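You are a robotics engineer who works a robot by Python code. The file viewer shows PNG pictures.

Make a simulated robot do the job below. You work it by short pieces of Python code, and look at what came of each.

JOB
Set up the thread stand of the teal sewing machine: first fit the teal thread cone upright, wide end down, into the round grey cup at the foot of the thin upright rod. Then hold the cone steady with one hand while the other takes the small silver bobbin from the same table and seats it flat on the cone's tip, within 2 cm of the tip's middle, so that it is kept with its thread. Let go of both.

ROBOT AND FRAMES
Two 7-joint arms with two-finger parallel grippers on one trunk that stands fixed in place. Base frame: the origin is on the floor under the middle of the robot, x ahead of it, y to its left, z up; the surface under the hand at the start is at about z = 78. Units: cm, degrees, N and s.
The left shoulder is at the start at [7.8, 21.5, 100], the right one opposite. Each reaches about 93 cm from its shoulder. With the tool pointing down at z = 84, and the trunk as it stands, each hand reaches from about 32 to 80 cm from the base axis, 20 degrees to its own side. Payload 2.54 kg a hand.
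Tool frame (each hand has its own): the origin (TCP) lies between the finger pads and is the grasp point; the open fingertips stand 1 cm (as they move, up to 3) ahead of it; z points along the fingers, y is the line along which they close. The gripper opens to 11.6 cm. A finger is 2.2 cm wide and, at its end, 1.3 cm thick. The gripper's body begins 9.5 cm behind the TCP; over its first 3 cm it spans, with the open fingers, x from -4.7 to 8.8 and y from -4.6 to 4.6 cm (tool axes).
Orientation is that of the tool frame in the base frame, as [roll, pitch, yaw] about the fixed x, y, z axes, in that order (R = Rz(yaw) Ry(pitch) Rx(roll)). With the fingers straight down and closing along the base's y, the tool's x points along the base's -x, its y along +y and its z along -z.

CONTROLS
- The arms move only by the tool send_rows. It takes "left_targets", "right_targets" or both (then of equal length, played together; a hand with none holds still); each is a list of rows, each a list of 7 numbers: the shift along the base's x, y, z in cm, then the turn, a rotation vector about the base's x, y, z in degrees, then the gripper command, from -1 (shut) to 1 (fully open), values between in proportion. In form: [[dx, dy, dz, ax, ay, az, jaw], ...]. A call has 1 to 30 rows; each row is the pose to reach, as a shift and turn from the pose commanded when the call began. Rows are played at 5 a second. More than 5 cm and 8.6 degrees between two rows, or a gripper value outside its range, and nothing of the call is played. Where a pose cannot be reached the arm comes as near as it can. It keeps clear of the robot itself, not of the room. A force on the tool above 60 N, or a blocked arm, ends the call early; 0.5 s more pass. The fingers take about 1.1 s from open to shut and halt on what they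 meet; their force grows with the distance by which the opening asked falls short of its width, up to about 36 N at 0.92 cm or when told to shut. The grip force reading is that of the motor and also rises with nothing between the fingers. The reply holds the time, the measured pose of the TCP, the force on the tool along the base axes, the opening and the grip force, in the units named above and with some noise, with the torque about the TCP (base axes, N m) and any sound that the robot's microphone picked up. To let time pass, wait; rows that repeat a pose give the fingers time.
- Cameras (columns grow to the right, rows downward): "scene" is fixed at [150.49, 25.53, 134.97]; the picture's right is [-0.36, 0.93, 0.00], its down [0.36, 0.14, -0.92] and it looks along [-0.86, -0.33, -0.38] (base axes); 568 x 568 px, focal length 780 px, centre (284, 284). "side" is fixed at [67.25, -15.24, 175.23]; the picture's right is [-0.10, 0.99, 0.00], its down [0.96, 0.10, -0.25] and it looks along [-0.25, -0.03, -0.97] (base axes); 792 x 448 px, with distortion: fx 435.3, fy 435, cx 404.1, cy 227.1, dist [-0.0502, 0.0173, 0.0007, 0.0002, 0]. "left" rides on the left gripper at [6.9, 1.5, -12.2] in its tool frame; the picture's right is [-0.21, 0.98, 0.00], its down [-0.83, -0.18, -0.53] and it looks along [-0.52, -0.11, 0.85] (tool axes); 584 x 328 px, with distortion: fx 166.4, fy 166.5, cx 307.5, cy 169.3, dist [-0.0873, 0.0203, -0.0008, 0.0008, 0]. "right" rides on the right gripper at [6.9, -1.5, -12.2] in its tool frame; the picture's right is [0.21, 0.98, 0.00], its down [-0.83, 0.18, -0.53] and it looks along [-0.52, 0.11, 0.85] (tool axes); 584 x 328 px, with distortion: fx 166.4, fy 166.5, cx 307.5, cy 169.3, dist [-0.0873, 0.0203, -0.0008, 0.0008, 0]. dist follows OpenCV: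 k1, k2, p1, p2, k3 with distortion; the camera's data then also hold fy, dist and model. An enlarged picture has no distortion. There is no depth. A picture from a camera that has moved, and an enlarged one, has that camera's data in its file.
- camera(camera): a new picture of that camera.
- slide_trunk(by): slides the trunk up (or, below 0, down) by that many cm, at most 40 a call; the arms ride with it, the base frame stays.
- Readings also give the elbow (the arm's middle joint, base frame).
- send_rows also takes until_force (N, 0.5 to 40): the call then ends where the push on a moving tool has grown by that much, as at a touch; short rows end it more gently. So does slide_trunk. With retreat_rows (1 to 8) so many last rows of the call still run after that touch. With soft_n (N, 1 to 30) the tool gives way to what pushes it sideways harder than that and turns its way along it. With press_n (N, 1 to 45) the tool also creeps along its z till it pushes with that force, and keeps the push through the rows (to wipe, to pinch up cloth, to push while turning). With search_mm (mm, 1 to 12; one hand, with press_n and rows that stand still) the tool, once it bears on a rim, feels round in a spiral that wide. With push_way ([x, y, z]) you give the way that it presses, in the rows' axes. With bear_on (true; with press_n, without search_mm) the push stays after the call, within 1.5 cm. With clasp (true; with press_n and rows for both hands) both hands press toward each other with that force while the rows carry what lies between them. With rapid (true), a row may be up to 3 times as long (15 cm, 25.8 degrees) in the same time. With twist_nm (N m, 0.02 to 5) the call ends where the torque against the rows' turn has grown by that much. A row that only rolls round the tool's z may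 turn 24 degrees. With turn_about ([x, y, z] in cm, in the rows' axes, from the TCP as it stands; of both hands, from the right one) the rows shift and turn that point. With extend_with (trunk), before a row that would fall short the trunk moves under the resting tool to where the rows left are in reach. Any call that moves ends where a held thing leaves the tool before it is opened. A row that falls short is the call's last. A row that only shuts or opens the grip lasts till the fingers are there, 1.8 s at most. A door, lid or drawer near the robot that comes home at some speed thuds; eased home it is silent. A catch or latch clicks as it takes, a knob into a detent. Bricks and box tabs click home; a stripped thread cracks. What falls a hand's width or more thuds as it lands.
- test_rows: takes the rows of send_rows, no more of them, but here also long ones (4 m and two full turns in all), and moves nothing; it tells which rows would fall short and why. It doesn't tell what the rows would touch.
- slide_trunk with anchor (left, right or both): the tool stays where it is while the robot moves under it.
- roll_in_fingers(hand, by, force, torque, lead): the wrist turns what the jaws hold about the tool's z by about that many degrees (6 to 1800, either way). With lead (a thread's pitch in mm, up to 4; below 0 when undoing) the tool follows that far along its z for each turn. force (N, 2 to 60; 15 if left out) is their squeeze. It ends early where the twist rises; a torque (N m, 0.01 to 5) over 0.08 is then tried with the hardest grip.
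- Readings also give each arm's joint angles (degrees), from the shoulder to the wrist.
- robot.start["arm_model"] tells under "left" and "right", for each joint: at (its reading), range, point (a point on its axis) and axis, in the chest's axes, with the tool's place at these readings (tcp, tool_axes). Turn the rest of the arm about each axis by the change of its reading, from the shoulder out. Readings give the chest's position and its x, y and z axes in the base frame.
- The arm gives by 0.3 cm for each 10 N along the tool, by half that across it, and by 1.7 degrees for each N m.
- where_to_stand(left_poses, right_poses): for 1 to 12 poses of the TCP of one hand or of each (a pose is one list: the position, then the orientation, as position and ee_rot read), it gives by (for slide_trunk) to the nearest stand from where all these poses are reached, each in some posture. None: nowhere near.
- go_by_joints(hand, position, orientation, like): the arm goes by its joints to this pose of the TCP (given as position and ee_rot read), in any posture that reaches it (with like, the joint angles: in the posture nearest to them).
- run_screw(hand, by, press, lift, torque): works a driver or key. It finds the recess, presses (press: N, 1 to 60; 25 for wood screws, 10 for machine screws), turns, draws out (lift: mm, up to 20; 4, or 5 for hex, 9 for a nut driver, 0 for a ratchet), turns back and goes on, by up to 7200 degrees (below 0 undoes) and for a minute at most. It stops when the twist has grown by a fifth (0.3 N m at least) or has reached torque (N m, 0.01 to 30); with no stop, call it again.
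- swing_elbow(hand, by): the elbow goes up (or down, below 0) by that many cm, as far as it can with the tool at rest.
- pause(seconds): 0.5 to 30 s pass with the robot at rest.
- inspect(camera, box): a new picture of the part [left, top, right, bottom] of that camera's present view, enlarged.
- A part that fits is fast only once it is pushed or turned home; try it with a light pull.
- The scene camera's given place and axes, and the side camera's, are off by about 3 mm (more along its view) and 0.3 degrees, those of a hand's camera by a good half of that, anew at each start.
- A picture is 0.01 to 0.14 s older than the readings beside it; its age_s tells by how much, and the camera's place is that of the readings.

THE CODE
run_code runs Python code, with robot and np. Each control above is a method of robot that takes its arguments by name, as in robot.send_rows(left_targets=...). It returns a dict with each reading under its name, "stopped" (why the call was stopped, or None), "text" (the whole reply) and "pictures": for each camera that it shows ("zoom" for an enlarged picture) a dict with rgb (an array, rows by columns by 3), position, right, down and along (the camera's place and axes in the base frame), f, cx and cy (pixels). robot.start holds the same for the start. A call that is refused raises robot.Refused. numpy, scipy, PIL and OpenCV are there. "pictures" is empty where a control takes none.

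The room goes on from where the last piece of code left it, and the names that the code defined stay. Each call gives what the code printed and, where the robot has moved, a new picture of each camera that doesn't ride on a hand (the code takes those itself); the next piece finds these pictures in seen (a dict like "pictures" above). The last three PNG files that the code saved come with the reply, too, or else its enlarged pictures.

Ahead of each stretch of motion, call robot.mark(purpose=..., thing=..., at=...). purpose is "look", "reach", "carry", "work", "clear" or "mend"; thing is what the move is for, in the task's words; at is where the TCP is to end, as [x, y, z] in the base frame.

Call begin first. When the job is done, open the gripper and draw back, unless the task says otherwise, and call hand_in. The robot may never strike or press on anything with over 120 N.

Request:
begin()

```text
The code runs in /workdir/runs/start0.
clock: 0.0
left_position: [48.09, -3.25, 104.88]
left_ee_rot: [180.0, 0.0, 179.9]
left_contact_force: [0.3, 0.0, 0.2]
left_ft_torque: [0.01, -0.01, 0.0]
left_grip_width: 11.6
left_gripper_force: 0.2
left_joint angles: [122.8, 13.1, -86.6, 80.9, -59.3, 104.7, -107.2]
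left_elbow: [36.92, 27.46, 118.8]
right_position: [40.71, -41.47, 111.79]
right_ee_rot: [180.0, 0.0, -179.9]
right_contact_force: [-0.3, -0.5, 0.4]
right_ft_torque: [-0.03, 0.02, -0.02]
right_grip_width: 11.6
right_gripper_force: 0.1
right_joint angles: [1.0, 131.3, 21.2, 88.4, 133.1, -107.9, 13.2]
right_elbow: [9.21, -47.57, 123.49]
trunk travel left (down, up): [-23.6, 5.3]
chest position: [4.77, -0.07, 99.98]
chest axes: [[1.0, 0.0, 0.0], [0.0, 1.0, 0.0], [0.0, 0.0, 1.0]]
at 0 s; pictures: scene, side
```

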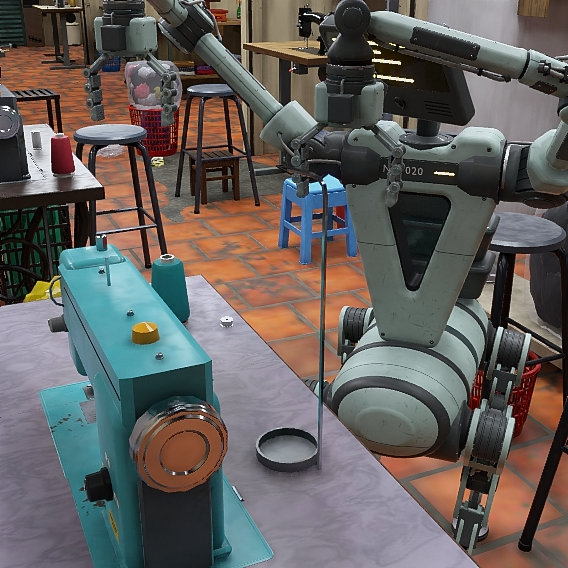

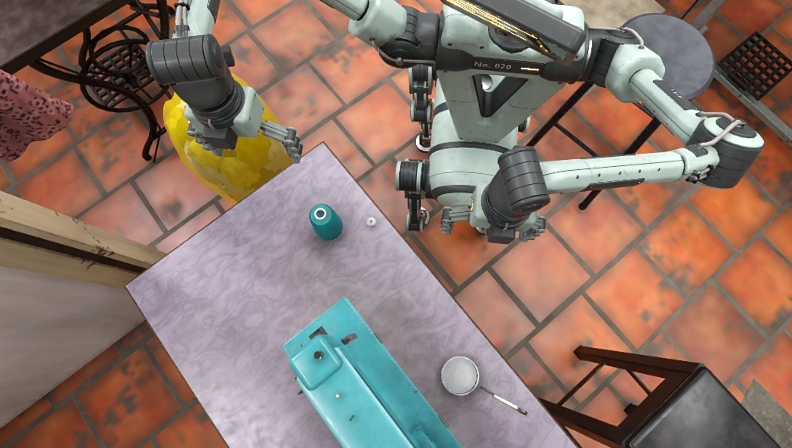

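```python
from PIL import Image
import json
print(robot.start.keys())
for k,v in robot.start['pictures'].items():
    print(k,{a:b for a,b in v.items() if a!='rgb'})
print(robot.start['arm_model'])
def save(p,name,scale=1):
    im=Image.fromarray(np.asarray(p['rgb']).astype('uint8'))
    if scale!=1: im=im.resize((int(im.width*scale),int(im.height*scale)),Image.LANCZOS)
    im.save(name)
def zoom(cam,box,name):
    r=robot.inspect(camera=cam,box=box)
    p=r['pictures']['zoom']; save(p,name)
    print(name,p['rgb'].shape,{a:b for a,b in p.items() if a!='rgb'})
    return p
z1=zoom('scene',[140,240,250,350],'z1.png')
z2=zoom('side',[295,180,395,260],'z2.png')
z3=zoom('side',[425,335,545,435],'z3.png')
```

```text
dict_keys(['stopped', 'text', 'clock', 'left_position', 'left_ee_rot', 'left_contact_force', 'left_ft_torque', 'left_grip_width', 'left_gripper_force', 'left_joint angles', 'left_elbow', 'right_position', 'right_ee_rot', 'right_contact_force', 'right_ft_torque', 'right_grip_width', 'right_gripper_force', 'right_joint angles', 'right_elbow', 'trunk travel left (down, up)', 'chest position', 'chest axes', 'pictures', 'arm_model'])
scene {'position': array([150.49,  25.53, 134.97]), 'right': array([-0.3578,  0.9338,  0.    ]), 'down': array([ 0.3588,  0.1375, -0.9233]), 'along': array([-0.8621, -0.3303, -0.3842]), 'f': 780.3, 'cx': 284.0, 'cy': 284.0, 'age_s': 0.109}
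right {'position': array([ 33.89, -42.93, 124.01]), 'right': array([-0.2151,  0.9766, -0.001 ]), 'down': array([0.8265, 0.1826, 0.5324]), 'along': array([ 0.5202,  0.1137, -0.8464]), 'f': 166.4, 'cx': 307.5, 'cy': 169.3, 'fy': 166.5, 'dist': array([-0.0873,  0.0203, -0.0008,  0.0008,  0.    ]), 'model': 'radial', 'age_s': 0.035}
left {'position': array([ 41.09,  -1.65, 117.08]), 'right': array([2.143e-01, 9.768e-01, 6.000e-04]), 'down': array([ 0.8251, -0.1814,  0.535 ]), 'along': array([ 0.5228, -0.1141, -0.8448]), 'f': 166.4, 'cx': 307.5, 'cy': 169.3, 'fy': 166.5, 'dist': array([-0.0873,  0.0203, -0.0008,  0.0008,  0.    ]), 'model': 'radial', 'age_s': 0.046}
side {'position': array([ 67.25, -15.24, 175.23]), 'right': array([-0.104 ,  0.9946,  0.    ]), 'down': array([ 0.9618,  0.1006, -0.2546]), 'along': array([-0.2532, -0.0265, -0.967 ]), 'f': 435.3, 'cx': 404.1, 'cy': 227.1, 'fy': 435.0, 'dist': array([-0.0502,  0.0173,  0.0007,  0.0002,  0.    ]), 'model': 'radial', 'age_s': 0.107}
{'left': {'at': [122.81, 13.06, -86.58, 80.86, -59.32, 104.7, -107.15], 'range': [[-66.0, 170.0], [-23.0, 147.0], [-147.0, 147.0], [2.0, 144.0], [-164.0, 164.0], [-115.0, 115.0], [-172.0, 172.0]], 'point': [[3.0, 15.06, 0.0], [3.0, 21.5, 0.0], [11.6, 23.87, 5.54], [31.97, 27.47, 18.82], [36.64, 18.17, 22.57], [43.24, -3.2, 28.45], [43.24, -3.2, 22.95]], 'axis': [[0.0, -1.0, 0.0], [-0.5419, 0.0, 0.8404], [-0.8187, -0.2261, -0.5279], [0.5523, -0.0581, -0.8316], [-0.2854, 0.9241, -0.2541], [0.9555, 0.2951, 0.0003], [-0.0003, 0.0002, 1.0]], 'slides': [False, False, False, False, False, False, False], 'tcp': [43.25, -3.2, 4.95], 'tool_axes': [[-1.0, -0.0002, -0.0003], [-0.0002, 1.0, -0.0002], [0.0003, -0.0002, -1.0]]}, 'right': {'at': [1.01, 131.25, 21.22, 88.41, 133.15, -107.86, 13.22], 'range':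 [[-66.0, 170.0], [-23.0, 147.0], [-147.0, 147.0], [2.0, 144.0], [-164.0, 164.0], [-115.0, 115.0], [-172.0, 172.0]], 'point': [[3.0, -15.06, 0.0], [3.0, -21.5, 0.0], [2.88, -29.39, 6.92], [4.45, -47.34, 23.65], [14.46, -46.49, 28.29], [35.88, -41.46, 35.38], [35.88, -41.46, 29.88]], 'axis': [[0.0, -1.0, 0.0], [-0.9998, 0.0, -0.0176], [-0.0116, -0.7518, 0.6593], [-0.3742, 0.6147, 0.6944], [0.9266, 0.2176, 0.3067], [0.2286, -0.9735, 0.0001], [0.0001, -0.0001, -1.0]], 'slides': [False, False, False, False, False, False, False], 'tcp': [35.88, -41.46, 11.88], 'tool_axes': [[-1.0, 0.0, -0.0001], [0.0, 1.0, -0.0001], [0.0001, -0.0001, -1.0]]}}
z1.png (568, 568, 3) {'position': array([150.49,  25.53, 134.97]), 'right': array([-0.3578,  0.9338,  0.    ]), 'down': array([ 0.3588,  0.1375, -0.9233]), 'along': array([-0.8621, -0.3303, -0.3842]), 'f': 4029.1, 'cx': 743.6, 'cy': 227.2, 'age_s': 0.109}
z2.png (447, 792, 3) {'position': array([ 67.25, -15.24, 175.23]), 'right': array([-0.104 ,  0.9946,  0.    ]), 'down': array([ 0.9618,  0.1006, -0.2546]), 'along': array([-0.2532, -0.0265, -0.967 ]), 'f': 2421.1, 'cx': 725.7, 'cy': 263.4, 'age_s': 0.107}
z3.png (447, 792, 3) {'position': array([ 67.25, -15.24, 175.23]), 'right': array([-0.104 ,  0.9946,  0.    ]), 'down': array([ 0.9618,  0.1006, -0.2546]), 'along': array([-0.2532, -0.0265, -0.967 ]), 'f': 1894.9, 'cx': 39.2, 'cy': -471.2, 'age_s': 0.107}
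at 0 s; pictures: z1.png, z2.png, z3.png
```

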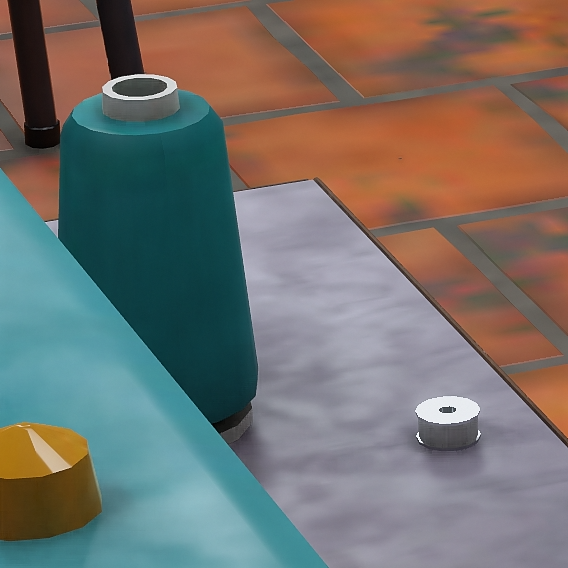

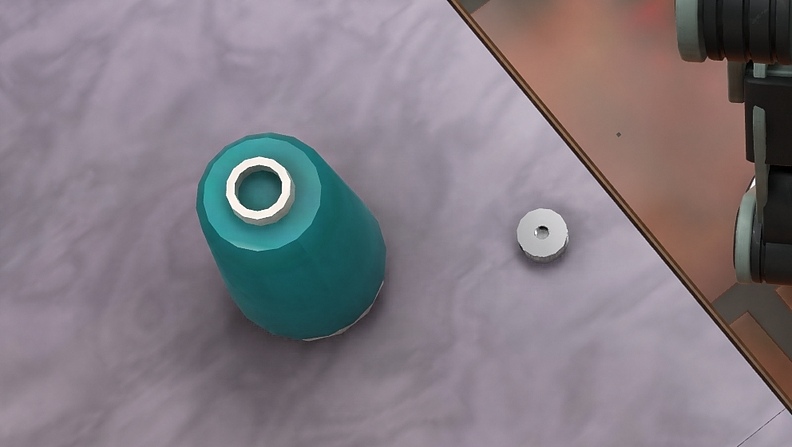

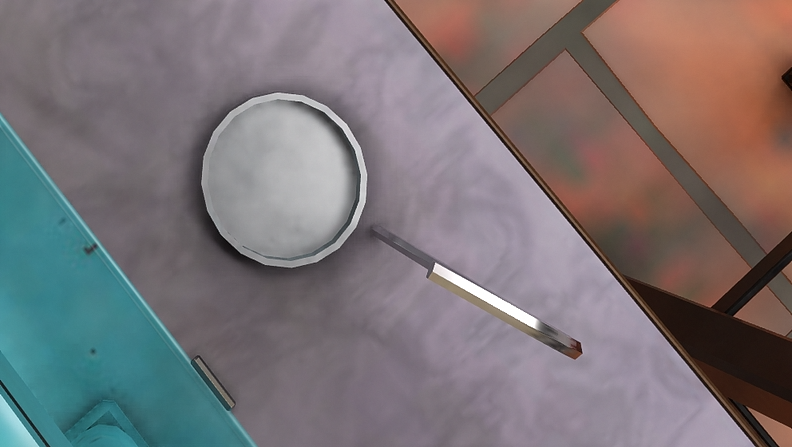

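```python
z4=zoom('scene',[240,390,340,490],'z4.png')
z5=zoom('scene',[250,130,400,280],'z5.png')
a=np.vstack([robot.start['pictures']['left']['rgb'],robot.start['pictures']['right']['rgb']])
save({'rgb':a},'h.png',2)
```

```text
z4.png (568, 568, 3) {'position': array([150.49,  25.53, 134.97]), 'right': array([-0.3578,  0.9338,  0.    ]), 'down': array([ 0.3588,  0.1375, -0.9233]), 'along': array([-0.8621, -0.3303, -0.3842]), 'f': 4432.0, 'cx': 249.9, 'cy': -602.1, 'age_s': 0.109}
z5.png (568, 568, 3) {'position': array([150.49,  25.53, 134.97]), 'right': array([-0.3578,  0.9338,  0.    ]), 'down': array([ 0.3588,  0.1375, -0.9233]), 'along': array([-0.8621, -0.3303, -0.3842]), 'f': 2954.7, 'cx': 128.7, 'cy': 583.1, 'age_s': 0.109}
at 0 s; pictures: z4.png, z5.png, h.png
```

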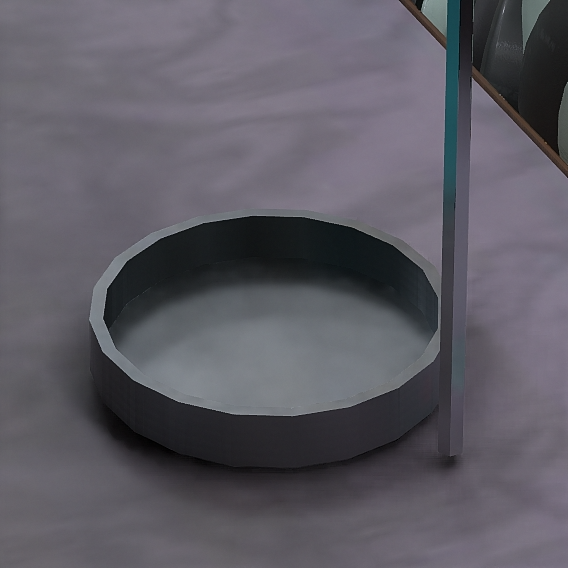

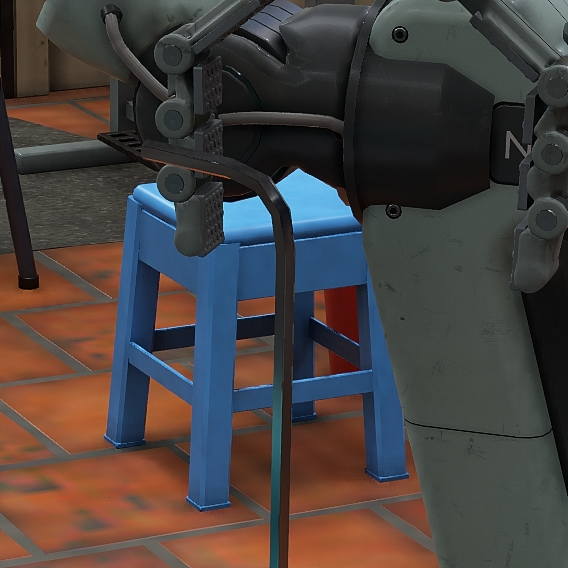

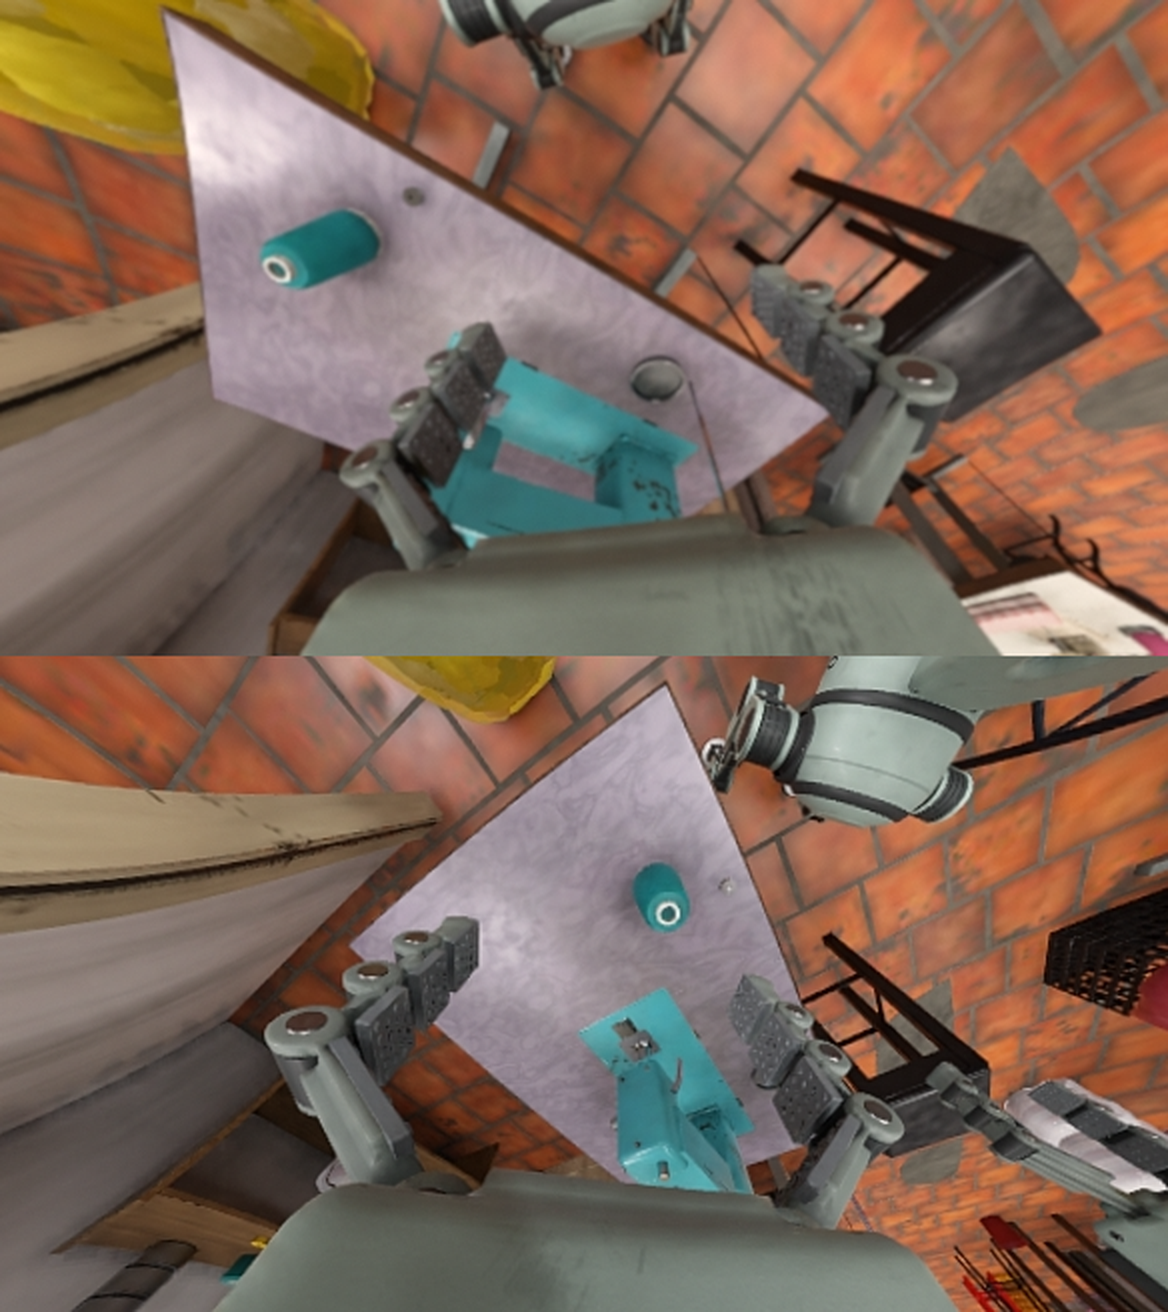

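```python
import cv2
def ray(p,u,v):
    if 'dist' in p:
        K=np.array([[p['f'],0,p['cx']],[0,p['fy'],p['cy']],[0,0,1]])
        x,y=cv2.undistortPointsIter(np.array([[[u,v]]],float),K,np.array(p['dist']),None,None,(3,100,1e-9))[0,0]
    else:
        x=(u-p['cx'])/p['f']; y=(v-p['cy'])/p['f']
    d=np.array(p['along'])+x*np.array(p['right'])+y*np.array(p['down'])
    return np.array(p['position'],float),d/np.linalg.norm(d)
def tri(*obs):
    A=np.zeros((3,3));b=np.zeros(3)
    rs=[ray(*o) for o in obs]
    for o,d in rs:
        M=np.eye(3)-np.outer(d,d);A+=M;b+=M@o
    X=np.linalg.solve(A,b)
    return X.round(2),[round(float(np.linalg.norm(np.cross(X-o,d))),2) for o,d in rs]
def onz(p,u,v,z):
    o,d=ray(p,u,v); return (o+d*(z-o[2])/d[2]).round(2)
def proj(p,X):
    X=np.atleast_2d(X)-np.array(p['position'])
    c=np.c_[X@p['right'],X@p['down'],X@p['along']]
    if 'dist' in p:
        K=np.array([[p['f'],0,p['cx']],[0,p['fy'],p['cy']],[0,0,1]])
        return cv2.projectPoints(c,np.zeros(3),np.zeros(3),K,np.array(p['dist']))[0][:,0]
    return np.c_[p['cx']+p['f']*c[:,0]/c[:,2],p['cy']+p['f']*c[:,1]/c[:,2]]
print('tip',tri((z1,140,87),(z2,259,187)))
print('bobbin top',tri((z1,447.5,409.5),(z2,542,232.5)))
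print('cup rim',tri((z4,271,311),(z3,284.5,180)))
print('rod foot',tri((z4,451,453),(z3,375,231)))
z6=zoom('left',[120,80,230,160],'z6.png')
z7=zoom('right',[300,90,380,150],'z7.png')
z8=zoom('left',[290,160,390,270],'z8.png')
```

```text
tip (array([ 43.88, -35.54,  89.32]), [0.52, 0.52])
bobbin top (array([ 41.63, -26.06,  78.52]), [0.51, 0.51])
cup rim (array([73.25, -3.13, 78.96]), [0.41, 0.41])
rod foot (array([75.17,  1.63, 77.73]), [0.33, 0.33])
z6.png (327, 584, 3) {'position': array([ 41.09,  -1.65, 117.08]), 'right': array([2.143e-01, 9.768e-01, 6.000e-04]), 'down': array([ 0.8251, -0.1814,  0.535 ]), 'along': array([ 0.5228, -0.1141, -0.8448]), 'f': 614.3, 'cx': 820.1, 'cy': 362.3, 'age_s': 0.046}
z7.png (327, 584, 3) {'position': array([ 33.89, -42.93, 124.01]), 'right': array([-0.2151,  0.9766, -0.001 ]), 'down': array([0.8265, 0.1826, 0.5324]), 'along': array([ 0.5202,  0.1137, -0.8464]), 'f': 869.7, 'cx': 116.0, 'cy': 428.4, 'age_s': 0.035}
z8.png (327, 584, 3) {'position': array([ 41.09,  -1.65, 117.08]), 'right': array([2.143e-01, 9.768e-01, 6.000e-04]), 'down': array([ 0.8251, -0.1814,  0.535 ]), 'along': array([ 0.5228, -0.1141, -0.8448]), 'f': 471.5, 'cx': 194.7, 'cy': 26.9, 'age_s': 0.046}
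at 0 s; pictures: z6.png, z7.png, z8.png
```

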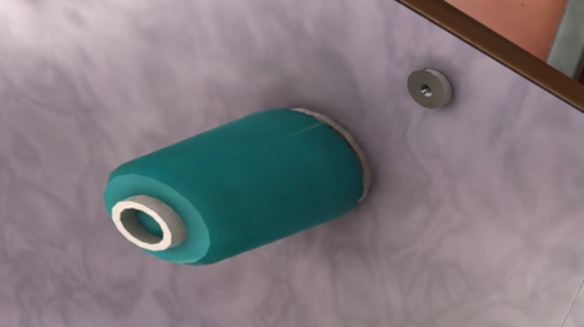

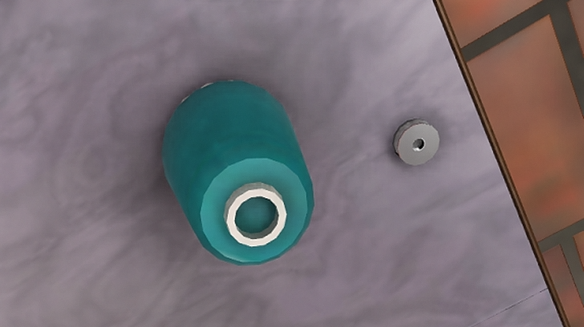

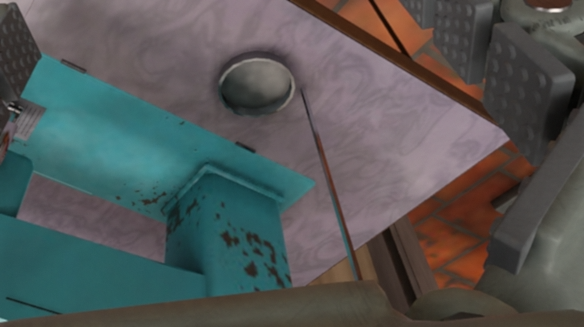

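```python
from scipy.optimize import least_squares
from scipy.spatial.transform import Rotation as Rot
S=robot.start['pictures']
print('tip',tri((z6,142,224),(z7,256,217)), tri((z1,140,87),(z2,259,187),(z6,142,224),(z7,256,217)))
print('bob',tri((z6,426,90.5),(z7,418.5,144.5)), tri((z1,447.5,409.5),(z2,542,232.5),(z6,426,90.5),(z7,418.5,144.5)))
print('cup',tri((z4,271,311),(z3,284.5,180),(z8,257,86)))
print('rod',tri((z4,451,453),(z3,375,231),(z8,302.5,90)))
z9=zoom('side',[400,300,600,448],'z9.png')
z10=zoom('scene',[265,140,335,210],'z10.png')
z11=zoom('scene',[20,210,380,568],'z11.png')
```

```text
tip (array([ 44.01, -34.86,  89.23]), [0.02, 0.02]) (array([ 44.  , -35.21,  89.33]), [0.76, 0.37, 0.31, 0.32])
bob (array([ 41.78, -25.3 ,  78.32]), [0.03, 0.03]) (array([ 41.75, -25.69,  78.56]), [0.8, 0.34, 0.45, 0.28])
cup (array([73.27, -2.75, 78.93]), [0.76, 0.19, 0.72])
rod (array([75.35,  1.98, 78.03]), [0.62, 0.35, 0.66])
z9.png (447, 792, 3) {'position': array([ 67.25, -15.24, 175.23]), 'right': array([-0.104 ,  0.9946,  0.    ]), 'down': array([ 0.9618,  0.1006, -0.2546]), 'along': array([-0.2532, -0.0265, -0.967 ]), 'f': 1278.8, 'cx': 108.8, 'cy': -214.5, 'age_s': 0.107}
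z10.png (568, 568, 3) {'position': array([150.49,  25.53, 134.97]), 'right': array([-0.3578,  0.9338,  0.    ]), 'down': array([ 0.3588,  0.1375, -0.9233]), 'along': array([-0.8621, -0.3303, -0.3842]), 'f': 6331.4, 'cx': 154.2, 'cy': 1168.5, 'age_s': 0.109}
z11.png (568, 568, 3) {'position': array([150.49,  25.53, 134.97]), 'right': array([-0.3578,  0.9338,  0.    ]), 'down': array([ 0.3588,  0.1375, -0.9233]), 'along': array([-0.8621, -0.3303, -0.3842]), 'f': 1231.1, 'cx': 416.5, 'cy': 119.9, 'age_s': 0.109}
at 0 s; pictures: z9.png, z10.png, z11.png
```

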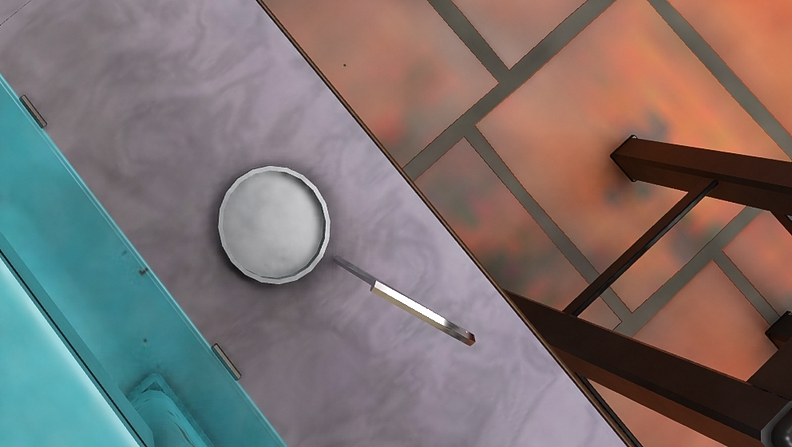

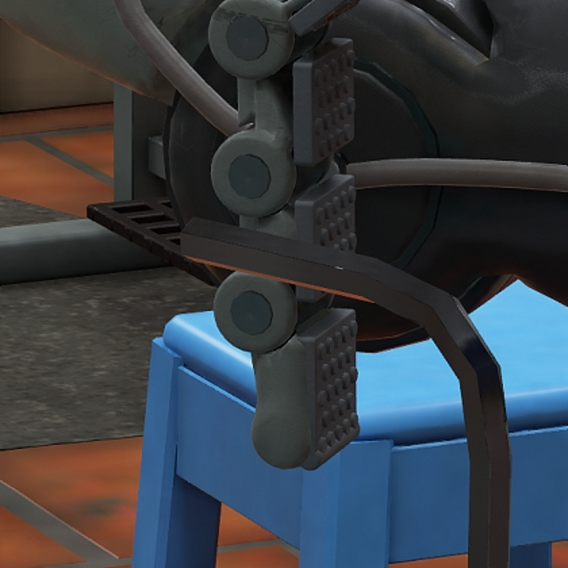

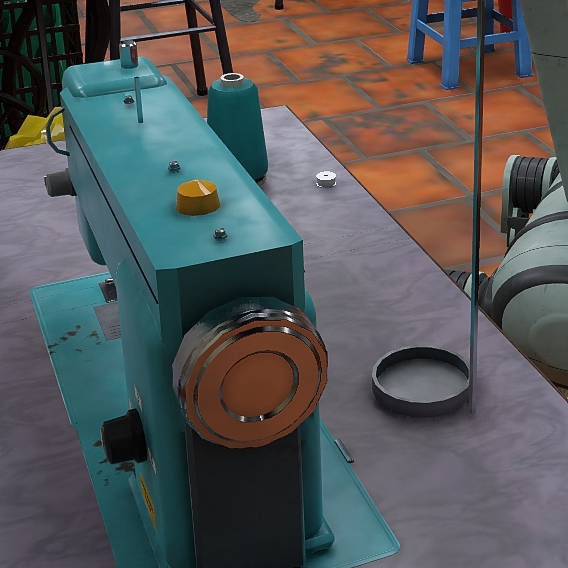

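```python
print('hook tip',tri((z10,185,240),(z3,431,270)))
print('hook bend',tri((z10,485,375),(z3,576,349)))
print('presser top',tri((z11,128,42),(S['side'],318,355)))
print('screw',tri((z11,129,98),(S['side'],338,396)))
print('table corner',tri((z1,315,179),(S['side'],324,142),(S['left'],167/2,16/2),(S['right'],666/2,(683-656)/2)))
print('bed corner',tri((S['side'],345,297),(S['right'],666/2,(989-656)/2)))
print('bed corner2',tri((S['side'],283,346),(S['right'],580/2,(1031-656)/2),(z11,31,288)))
print('bed corner3',tri((z11,401,549),(z8,315,182)))
for uv in [(303,241),(157,270),(163,76),(62,90)]:
    print(uv,[onz(z11,*uv,z) for z in (100,103,106)])
# sizes
def size(p,X,px): return px*((np.array(X)-p['position'])@p['along'])/p['f']
tip=[44,-35,89.3]
print('tip od',size(z1,tip,76),size(z2,tip,65),'id',size(z1,tip,55),size(z2,tip,46))
print('top of thread',size(z1,[44,-35,88.4],135),'shoulder',size(z1,[44,-35,87.6],162),'low',size(z2,[44,-35,79],150))
print('bobbin',size(z1,[41.7,-25.5,78.5],65),size(z2,[41.7,-25.5,78.5],51))
print('cup',size(z3,[73.3,-2.7,79],165),size(z3,[73.3,-2.7,79],153),size(z4,[73.3,-2.7,79],362))
print('table edge',onz(S['side'],324,142,77.5),onz(S['side'],582,447,77.5))
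print(onz(S['left'],827/2,412/2,77.5))
```

```text
hook tip (array([ 73.24,  -3.15, 114.11]), [0.46, 0.46])
hook bend (array([ 75.07,   1.59, 113.22]), [0.39, 0.39])
presser top (array([ 71.1 , -29.2 , 102.69]), [0.47, 0.47])
screw (array([ 77.2 , -25.37, 100.66]), [0.44, 0.44])
table corner (array([ 22.49, -40.14,  77.36]), [0.88, 0.51, 0.33, 0.31])
bed corner (array([ 59.12, -29.14,  78.5 ]), [0.09, 0.09])
bed corner2 (array([ 71.4 , -41.57,  77.59]), [0.38, 0.48, 0.8])
bed corner3 (array([91.17,  2.27, 77.82]), [0.54, 0.54])
(303, 241) [array([ 92.05,  -4.13, 100.  ]), array([ 97.06,  -1.58, 103.  ]), array([102.08,   0.96, 106.  ])]
(157, 270) [array([ 98.19, -10.4 , 100.  ]), array([102.68,  -7.32, 103.  ]), array([107.16,  -4.23, 106.  ])]
(163, 76) [array([ 70.73, -26.98, 100.  ]), array([ 77.57, -22.48, 103.  ]), array([ 84.41, -17.97, 106.  ])]
(62, 90) [array([ 76.27, -32.71, 100.  ]), array([ 82.64, -27.72, 103.  ]), array([ 89.01, -22.72, 106.  ])]
tip od 2.439796021940384 2.4029636322332824 id 1.7656418579831725 1.7005588781958612
top of thread 4.345433985257253 shoulder 5.226878956590803 low 6.16238176861757
bobbin 2.134974244868581 2.112358869935153
cup 7.940466304290463 7.36297784579661 7.9533443601083045
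table edge [ 22.17 -39.75  77.5 ] [84.9  23.83 77.5 ]
[87.91 25.23 77.5 ]
at 0 s; pictures: none, as the robot has not moved
```

```python
g1=zoom('scene',[250,0,470,220],'g1.png')
g2=zoom('side',[130,10,330,180],'g2.png')
g3=zoom('side',[420,130,580,260],'g3.png')
```

```text
g1.png (568, 568, 3) {'position': array([150.49,  25.53, 134.97]), 'right': array([-0.3578,  0.9338,  0.    ]), 'down': array([ 0.3588,  0.1375, -0.9233]), 'along': array([-0.8621, -0.3303, -0.3842]), 'f': 2014.6, 'cx': 87.8, 'cy': 733.2, 'age_s': 0.109}
g2.png (447, 792, 3) {'position': array([ 67.25, -15.24, 175.23]), 'right': array([-0.104 ,  0.9946,  0.    ]), 'down': array([ 0.9618,  0.1006, -0.2546]), 'along': array([-0.2532, -0.0265, -0.967 ]), 'f': 1104.4, 'cx': 847.6, 'cy': 567.0, 'age_s': 0.107}
g3.png (447, 792, 3) {'position': array([ 67.25, -15.24, 175.23]), 'right': array([-0.104 ,  0.9946,  0.    ]), 'down': array([ 0.9618,  0.1006, -0.2546]), 'along': array([-0.2532, -0.0265, -0.967 ]), 'f': 1482.1, 'cx': 66.4, 'cy': 334.3, 'age_s': 0.107}
at 0 s; pictures: g1.png, g2.png, g3.png
```

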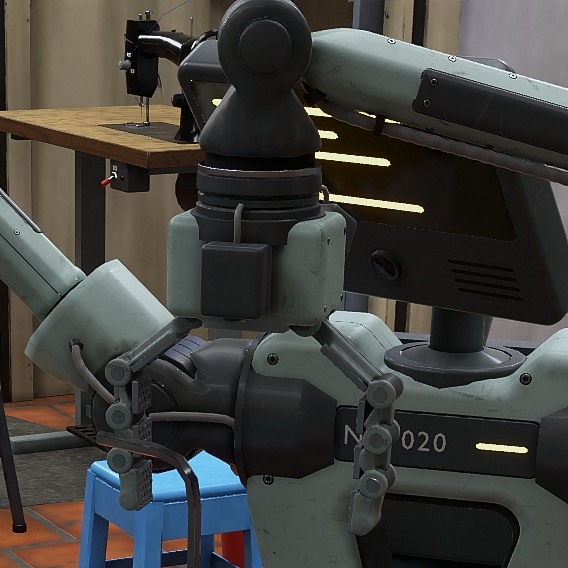

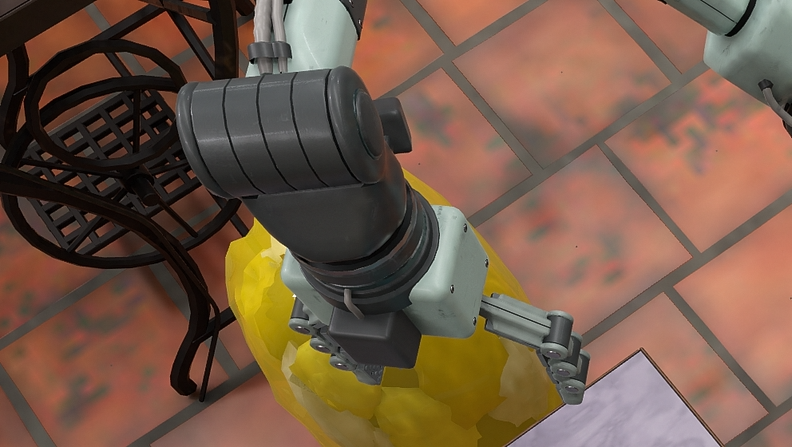

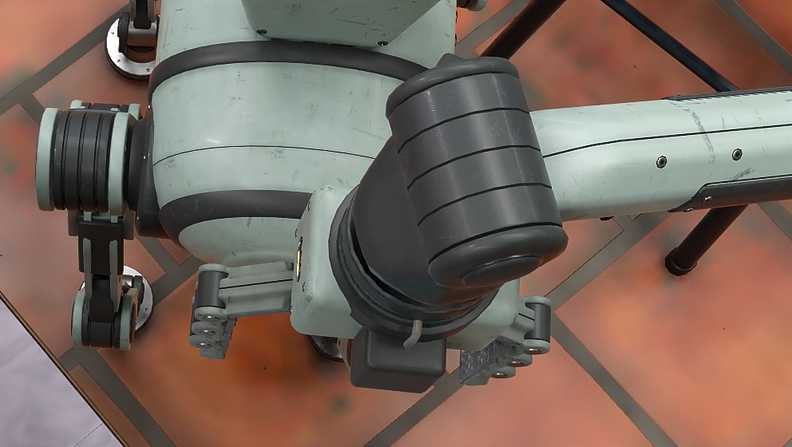

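```python
AM=robot.start['arm_model']; CH=np.array(robot.start['chest position'])
def fk(h,q,ch=None):
    ch=CH if ch is None else ch
    m=AM[h]; R=np.eye(3); t=np.zeros(3); pts=[]
    for i in range(7):
        p=np.array(m['point'][i]); a=np.array(m['axis'][i]); a=a/np.linalg.norm(a)
        pts.append(R@p+t+ch)
        Ri=Rot.from_rotvec(a*np.radians(q[i]-m['at'][i])).as_matrix()
        t=R@(p-Ri@p)+t; R=R@Ri
    T=np.array(m['tool_axes']).T
    return R@np.array(m['tcp'])+t+ch, R@T, np.array(pts)
def toolR(head,down,camup):
    h=np.radians(head);p=np.radians(down)
    z=np.array([np.cos(h)*np.cos(p),np.sin(h)*np.cos(p),-np.sin(p)])
    x=np.array([np.cos(h)*np.sin(p),np.sin(h)*np.sin(p),np.cos(p)])*(1 if camup else -1)
    return np.c_[x,np.cross(z,x),z]
def ik(h,P,R,q0,w=0.02,ch=None):
    rg=np.array(AM[h]['range']); q0=np.clip(np.array(q0,float),rg[:,0]+1.01,rg[:,1]-1.01)
    def f(q):
        p,r,_=fk(h,q,ch)
        return np.r_[(p-P)*3,np.degrees(Rot.from_matrix(r@R.T).as_rotvec())*2,w*(q-q0)]
    s=least_squares(f,q0,bounds=(rg[:,0]+1,rg[:,1]-1))
    return s.x,np.linalg.norm(s.fun[:6])
def rpy(R): return Rot.from_matrix(R).as_euler('xyz',degrees=True)
def Rof(e): return Rot.from_euler('xyz',e,degrees=True).as_matrix()
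def follow(h,q,way,n=12):
    P0,R0,_=fk(h,q)
    for P,R in way:
        rv=Rot.from_matrix(R@R0.T).as_rotvec(); worst=0
        for s in np.linspace(0,1,n+1)[1:]:
            q,e=ik(h,P0+(np.array(P)-P0)*s,Rot.from_rotvec(rv*s).as_matrix()@R0,q); worst=max(worst,e)
        _,_,pts=fk(h,q)
        print(h,np.round(P,1),'turn',round(np.degrees(np.linalg.norm(rv))),'q',q.round(0),'err',round(worst,2),'elbow',pts[3].round(0),'wrist',pts[5].round(0))
        P0,R0=np.array(P),R
    return q
qR=np.array(robot.start['right_joint angles']);qL=np.array(robot.start['left_joint angles'])
for hd in (20,40,55):
    print('head',hd)
    Rg=toolR(hd,25,False)
    follow('right',qR,[(np.array([44,-34.9,85])-8*Rg[:,2],Rg),([44,-34.9,85],Rg),([73.3,-2.5,85],toolR(55,25,False))])
for hd in (-30,-50,-70):
    Rb=toolR(hd,62,False)
    follow('left',qL,[([41.8,-25.3,80],Rb),([73.3,-2.5,92],toolR(-10,62,False))])
```

```text
head 20
right [ 37.2 -37.4  88.4] turn 68 q [ 93. 137. -95. 143. 115. -29. -32.] err 1.83 elbow [-17. -47.  99.] wrist [ 17. -45.  98.]
right [ 44.  -34.9  85. ] turn 0 q [ 86. 120. -99. 141.  74. -16.   8.] err 1.7 elbow [ -8. -53. 101.] wrist [ 24. -42.  95.]
right [73.3 -2.5 85. ] turn 35 q [ 85.  40. -91.  85. 110. -23. -26.] err 0.06 elbow [ 36. -43.  98.] wrist [ 61. -20.  95.]
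head 40
right [ 38.4 -39.6  88.4] turn 75 q [   3.   27.   62.  126.   95. -111.  -32.] err 0.03 elbow [ 10. -39.  70.] wrist [ 22. -53.  98.]
right [ 44.  -34.9  85. ] turn 0 q [   4.   21.   50.  128.   83. -103.  -35.] err 0.0 elbow [ 11. -36.  68.] wrist [ 28. -49.  95.]
right [73.3 -2.5 85. ] turn 15 q [ 43.   1.  -4.  85.  50. -78. -38.] err 0.0 elbow [ 33. -22.  76.] wrist [ 61. -20.  95.]
head 55
right [ 39.8 -40.8  88.4] turn 83 q [   6.   35.   55.  112.  103. -114.  -41.] err 0.02 elbow [ 12. -43.  72.] wrist [ 28. -58.  98.]
right [ 44.  -34.9  85. ] turn 0 q [   6.   28.   45.  117.   94. -107.  -42.] err 0.0 elbow [ 12. -39.  70.] wrist [ 32. -52.  95.]
right [73.3 -2.5 85. ] turn 0 q [ 43.   4.  -7.  85.  52. -76. -37.] err 0.0 elbow [ 33. -24.  76.] wrist [ 61. -20.  95.]
left [ 41.8 -25.3  80. ] turn 41 q [ 110.  -13. -102.   99. -102.   67.  -93.] err 0.0 elbow [ 40.  12. 111.] wrist [ 32. -20. 101.]
left [73.3 -2.5 92. ] turn 20 q [ 110.   10. -102.   65.  -89.   71. -133.] err 0.01 elbow [ 41.  26. 111.] wrist [ 62.  -1. 113.]
left [ 41.8 -25.3  80. ] turn 57 q [ 105.   -6. -100.  101. -103.   62. -116.] err 0.0 elbow [ 41.  16. 108.] wrist [ 35. -17. 101.]
left [73.3 -2.5 92. ] turn 40 q [ 108.   10.  -99.   65.  -91.   73. -133.] err 0.0 elbow [ 41.  26. 111.] wrist [ 62.  -1. 113.]
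left [ 41.8 -25.3  80. ] turn 75 q [  99.   -1.  -96.  100.  -99.   59. -144.] err 0.0 elbow [ 42.  19. 105.] wrist [ 38. -15. 101.]
left [73.3 -2.5 92. ] turn 60 q [ 107.   10.  -97.   65.  -93.   74. -134.] err 0.0 elbow [ 41.  26. 110.] wrist [ 62.  -1. 113.]
at 0 s; pictures: none, as the robot has not moved
```

```python
def postures(h,P,R,n=40,seed=0):
    rng=np.random.default_rng(seed); rg=np.array(AM[h]['range']); out=[]
    for i in range(n):
        q,e=ik(h,np.array(P,float),R,rng.uniform(rg[:,0],rg[:,1]),w=0.001)
        if e<0.2:
            out.append((fk(h,q)[2][3].round(0),q.round(0),np.minimum(q-rg[:,0],rg[:,1]-q).min().round(0)))
    out.sort(key=lambda a:a[0][2]); return out
for hd in (15,30,45):
    print('pick',hd)
    for o in postures('right',[43,-35.5,85.3],toolR(hd,25,False),24):
        if o[1][5]<0: print('  ',*o)
print('place')
for o in postures('right',[72.7,-3.3,85.5],toolR(55,25,False),24):
    if o[1][5]<0: print('  ',*o)
print('wall',tri((S['side'],140,265),(S['right'],0,(830-656)/2)))
print('table corner2',tri((S['side'],125,287),(S['right'],350/2,(945-656)/2),(S['left'],213/2,397/2)))
print('post foot',onz(S['right'],438/2,(810-656)/2,0))
save(S['side'],'side.png',2)
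```

```text
pick 15
pick 30
   [ 16. -30.  67.] [  11.   11.   56.  135.   72. -113.  -33.] 2.0
   [  4. -38.  69.] [ -9.  26.  51. 135.  83. -88. -27.] 9.0
   [ -3. -44.  75.] [-26.  37.  51. 135.  89. -69. -26.] 9.0
   [ -3. -44.  76.] [-28.  38.  52. 135.  90. -68. -26.] 9.0
   [ -9. -52.  96.] [ 103.  123. -108.  135.  112.  -30.  -35.] 9.0
   [ -5. -52. 112.] [  48.  122.  -74.  135. -163.  -14. -112.] 1.0
   [ -2. -51. 116.] [  33.  126.  -65.  135. -133.  -19. -140.] 9.0
   [ 14. -42. 128.] [ 169.   34.  129.  135.  -96.  -54. -166.] 1.0
   [ 24. -36. 128.] [ 151.   21.  128.  135.  -87.  -75. -167.] 5.0
pick 45
   [ 15. -34.  68.] [  11.   19.   53.  125.   85. -114.  -37.] 1.0
   [ 15. -34.  68.] [  11.   19.   53.  125.   85. -114.  -37.] 1.0
   [  1. -45.  75.] [-17.  40.  48. 125. 101. -81. -39.] 19.0
   [ -0. -46.  77.] [-22.  43.  49. 125. 104. -76. -40.] 19.0
   [ -2. -48.  79.] [-28.  46.  50. 125. 107. -71. -42.] 19.0
   [ -0. -52. 115.] [  32.  121.  -62.  125. -163.  -33. -117.] 1.0
   [  2. -52. 117.] [  23.  124.  -57.  125. -152.  -36. -126.] 12.0
   [ 14. -44. 126.] [ 169.   38.  132.  125. -117.  -57. -154.] 1.0
   [ 27. -36. 126.] [ 146.   21.  128.  125. -100.  -83. -164.] 8.0
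place
   [ 33. -23.  76.] [ 43.   3.  -4.  87.  51. -79. -37.] 26.0
   [ 33. -29.  77.] [ 44.  12. -15.  87.  60. -71. -31.] 35.0
   [ 33. -29.  77.] [ 45.  13. -16.  87.  61. -70. -31.] 36.0
   [ 33. -32.  78.] [ 47.  19. -23.  87.  66. -65. -28.] 42.0
   [ 34. -40.  86.] [ 59.  34. -50.  87.  82. -46. -21.] 57.0
   [ 36. -39. 110.] [ 112.   33. -132.   87. -152.  -13. -102.] 12.0
   [ 36. -36. 114.] [ 119.   26. -146.   87. -118.  -20. -126.] 1.0
wall (array([ 50.79, -69.34, 101.49]), [10.23, 10.23])
table corner2 (array([ 62.45, -79.88,  77.35]), [0.14, 0.14, 0.14])
post foot [  51.01 -100.75    0.  ]
at 0 s; pictures: side.png
```

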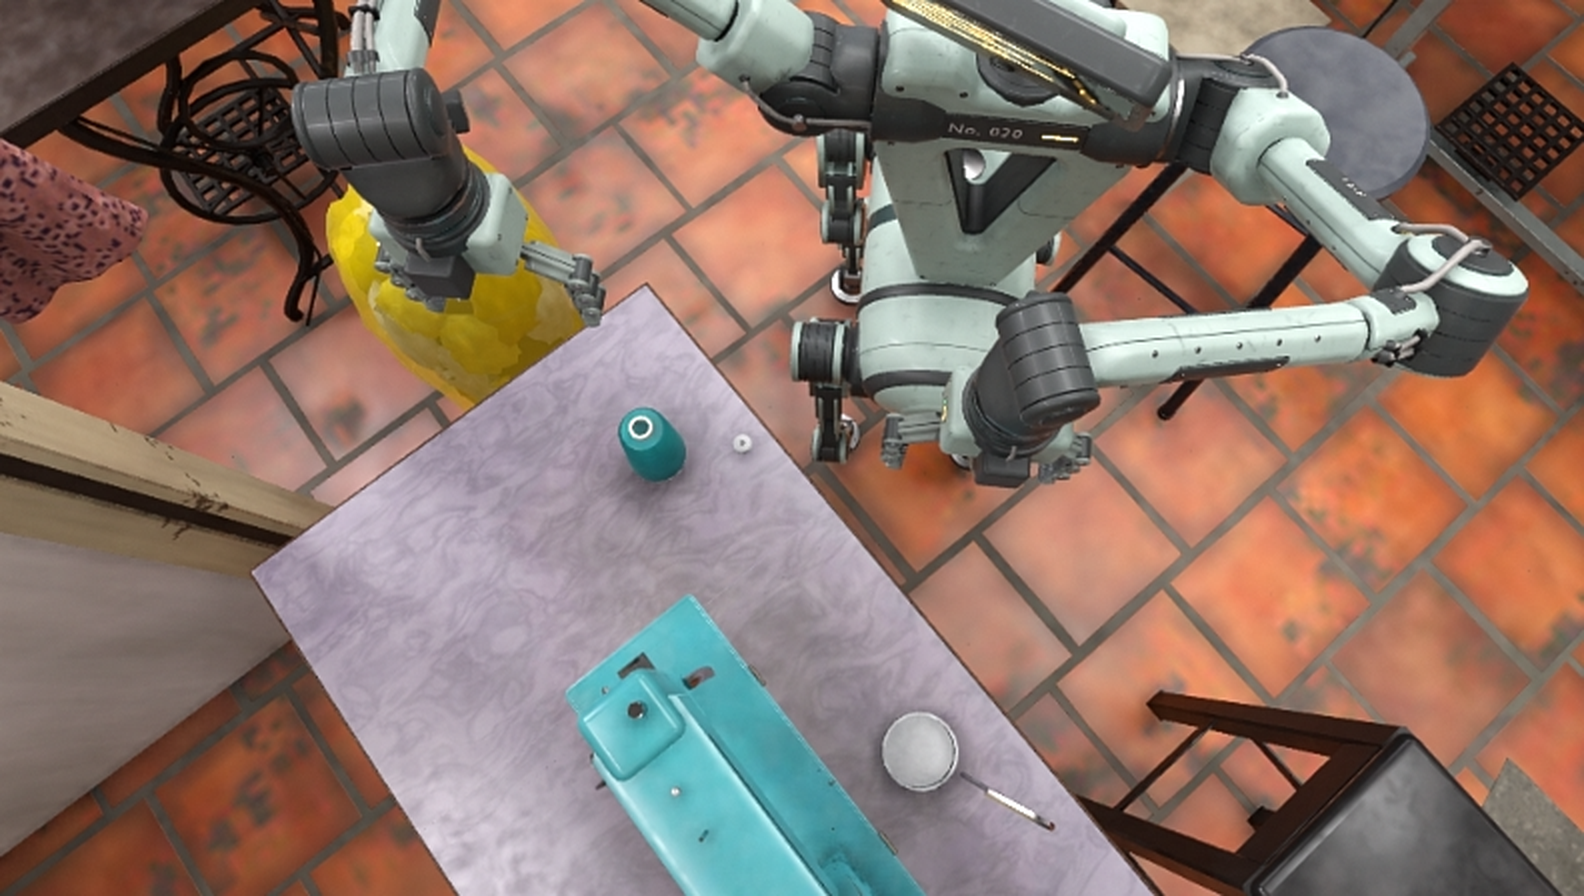

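```python
Rg=toolR(55,25,False)
cone=np.array([44.0,-34.9,85.0])
Pg=cone-1.2*Rg[:,2]
Ppre=Pg-7*Rg[:,2]+np.array([0,0,4])
P0=np.array(robot.start['right_position']);R0=Rof(robot.start['right_ee_rot'])
rv=np.degrees(Rot.from_matrix(Rg@R0.T).as_rotvec())
r=robot.test_rows(right_targets=[list(Ppre-P0)+list(rv)+[1],list(Pg-P0)+list(rv)+[1],list(np.array([72.7,-3.3,89])-P0)+list(rv)+[1]])
print(r)
for like in ([90,100,-95,115,100,-40,-30],[70,100,-80,115,120,-40,-30],[50,100,-60,115,130,-40,-60],[30,100,-40,115,130,-40,-60]):
    q,e=ik('right',Ppre,Rg,like)
    print(q.round(0),round(e,2),fk('right',q)[2][3].round(0))
    for s in (0.25,0.5,0.75):
        p,R,pts=fk('right',qR+(q-qR)*s); print('   ',p.round(0),R[:,2].round(2),pts[3].round(0))
    follow('right',q,[(Pg,Rg),(Pg+[0,0,5],Rg),([58,-19,90],Rg),([72.7,-3.3,90],Rg)])
print(Ppre,rpy(Rg))
```

```text
{'stopped': None, 'text': 'every row is in reach', 'every row is in reach': '', 'pictures': {}}
[111. 117. -98. 112. 142. -70. -64.] 0.02 [ -5. -54.  95.]
    [ 35. -49. 109.] [ 0.19  0.14 -0.97] [ -1. -49. 120.]
    [ 33. -52. 102.] [ 0.37  0.35 -0.86] [ -7. -51. 112.]
    [ 35. -49.  96.] [ 0.5   0.56 -0.66] [ -8. -53. 103.]
right [ 43.4 -35.8  85.5] turn 0 q [ 109.  112. -111.  117.  140.  -54.  -70.] err 0.0 elbow [ -3. -55.  96.] wrist [ 31. -53.  95.]
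right [ 43.4 -35.8  90.5] turn 0 q [ 110.  112. -103.  117.  140.  -58.  -62.] err 0.0 elbow [ -3. -55.  96.] wrist [ 31. -53. 100.]
right [ 58 -19  90] turn 0 q [ 106.   77. -109.  114.  130.  -27.  -43.] err 0.0 elbow [ 17. -55. 102.] wrist [ 46. -36. 100.]
right [72.7 -3.3 90. ] turn 0 q [ 102.   41. -108.   87.  131.  -19.  -34.] err 0.0 elbow [ 35. -43. 105.] wrist [ 60. -21. 100.]
[ 93. 117. -88. 112. 150. -65. -71.] 0.03 [ -6. -54.  99.]
    [ 37. -47. 108.] [ 0.16  0.17 -0.97] [  1. -49. 120.]
    [ 35. -49. 102.] [ 0.33  0.38 -0.86] [ -5. -51. 114.]
    [ 36. -47.  96.] [ 0.46  0.58 -0.67] [ -7. -53. 106.]
right [ 43.4 -35.8  85.5] turn 0 q [ 91. 110. -99. 117. 149. -50. -77.] err 0.0 elbow [ -3. -55. 100.] wrist [ 31. -53.  95.]
right [ 43.4 -35.8  90.5] turn 0 q [ 92. 111. -90. 117. 147. -54. -68.] err 0.0 elbow [ -3. -55. 100.] wrist [ 31. -53. 100.]
right [ 58 -19  90] turn 0 q [ 91.  77. -91. 114. 124. -30. -38.] err 0.0 elbow [ 17. -55. 100.] wrist [ 46. -36. 100.]
right [72.7 -3.3 90. ] turn 0 q [ 93.  42. -95.  87. 115. -24. -24.] err 0.0 elbow [ 35. -43. 101.] wrist [ 60. -21. 100.]
[ 71. 118. -75. 112. 162. -61. -82.] 0.02 [ -6. -53. 105.]
    [ 38. -45. 107.] [ 0.12  0.21 -0.97] [  3. -49. 121.]
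    [ 37. -46. 102.] [ 0.27  0.43 -0.86] [ -2. -51. 117.]
    [ 38. -45.  97.] [ 0.41  0.62 -0.66] [ -5. -52. 111.]
right [ 43.4 -35.8  85.5] turn 0 q [ 69. 110. -83. 117. 160. -46. -86.] err 0.0 elbow [ -2. -55. 104.] wrist [ 31. -53.  95.]
right [ 43.4 -35.8  90.5] turn 0 q [ 69. 112. -75. 117. 158. -50. -78.] err 0.0 elbow [ -3. -55. 104.] wrist [ 31. -53. 100.]
right [ 58 -19  90] turn 0 q [ 70.  76. -67. 114. 117. -35. -33.] err 0.01 elbow [ 17. -55.  97.] wrist [ 46. -36. 100.]
right [72.7 -3.3 90. ] turn 0 q [ 80.  41. -75.  87.  99. -34. -18.] err 0.0 elbow [ 35. -43.  96.] wrist [ 60. -21. 100.]
[ 69. 118. -74. 112. 163. -61. -83.] 0.04 [ -6. -53. 106.]
    [ 39. -45. 107.] [ 0.11  0.21 -0.97] [  3. -49. 121.]
    [ 38. -46. 102.] [ 0.26  0.44 -0.86] [ -2. -51. 117.]
    [ 38. -44.  97.] [ 0.4   0.63 -0.66] [ -5. -52. 112.]
right [ 43.4 -35.8  85.5] turn 0 q [ 67. 110. -81. 117. 161. -46. -87.] err 0.0 elbow [ -2. -55. 104.] wrist [ 31. -53.  95.]
right [ 43.4 -35.8  90.5] turn 0 q [ 67. 112. -73. 117. 159. -50. -79.] err 0.0 elbow [ -3. -55. 105.] wrist [ 31. -53. 100.]
right [ 58 -19  90] turn 0 q [ 68.  76. -65. 114. 116. -35. -33.] err 0.01 elbow [ 17. -55.  97.] wrist [ 46. -36. 100.]
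right [72.7 -3.3 90. ] turn 0 q [ 78.  41. -73.  87.  97. -36. -18.] err 0.0 elbow [ 35. -43.  95.] wrist [ 60. -21. 100.]
[ 39.73733832 -40.98771179  92.46546975] [-180.   65. -125.]
at 0 s; pictures: scene, side
```

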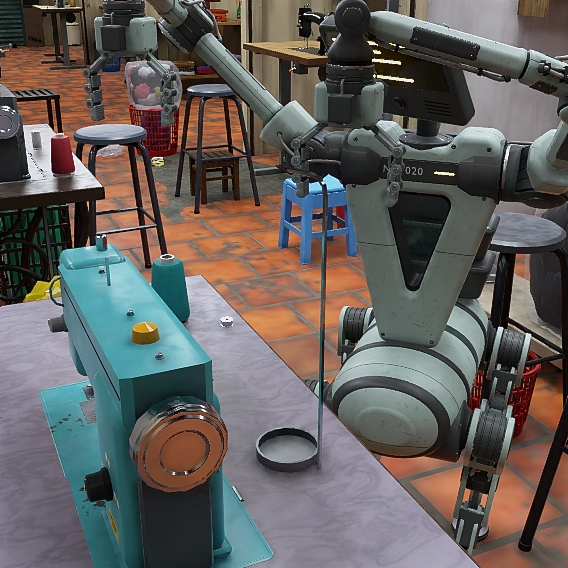

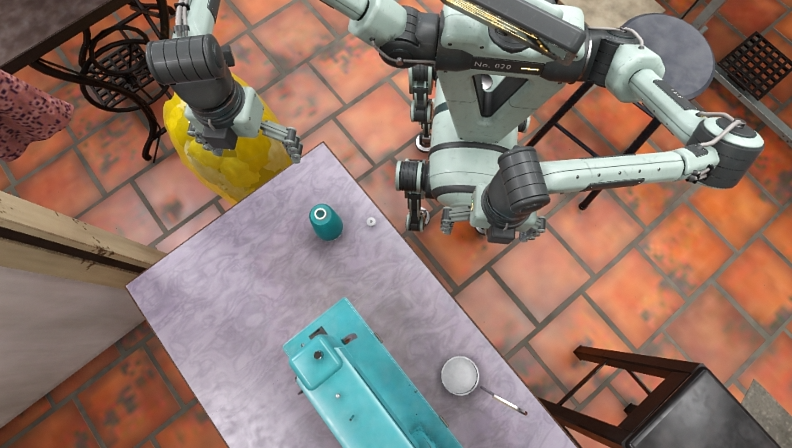

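```python
Ppre=Pg-7*Rg[:,2]+np.array([0,0,2.5])
robot.mark(purpose='reach',thing='teal thread cone',at=[float(v) for v in Pg])
r=robot.go_by_joints(hand='right',position=[float(v) for v in Ppre],orientation=[float(v) for v in rpy(Rg)],like=[95,117,-93,112,146,-63,-69])
print(r['text']); last=r
c1=robot.camera(camera='right')['pictures']['right']; save(c1,'c1.png',2)
```

```text
clock: 4.0
left_position: [48.09, -3.26, 104.86]
left_ee_rot: [180.0, 0.0, 179.9]
left_contact_force: [-0.3, 0.5, 0.6]
left_ft_torque: [-0.02, 0.0, -0.01]
left_grip_width: 11.6
left_gripper_force: 0.0
left_joint angles: [122.8, 13.1, -86.9, 81.1, -59.2, 104.4, -107.1]
left_elbow: [36.8, 27.68, 119.03]
right_position: [39.77, -41.01, 90.99]
right_ee_rot: [179.6, 65.0, -125.3]
right_contact_force: [-1.2, 0.7, 0.8]
right_ft_torque: [0.02, 0.03, 0.0]
right_grip_width: 11.6
right_gripper_force: 0.1
right_joint angles: [98.0, 116.8, -93.4, 112.0, 147.8, -65.4, -71.4]
right_elbow: [-6.19, -53.56, 98.1]
trunk travel left (down, up): [-23.6, 5.3]
chest position: [4.83, 0.05, 100.08]
chest axes: [[1.0, 0.0, 0.0], [0.0, 1.0, -0.0001], [0.0, 0.0001, 1.0]]
at 4 s; pictures: scene, side, c1.png
```

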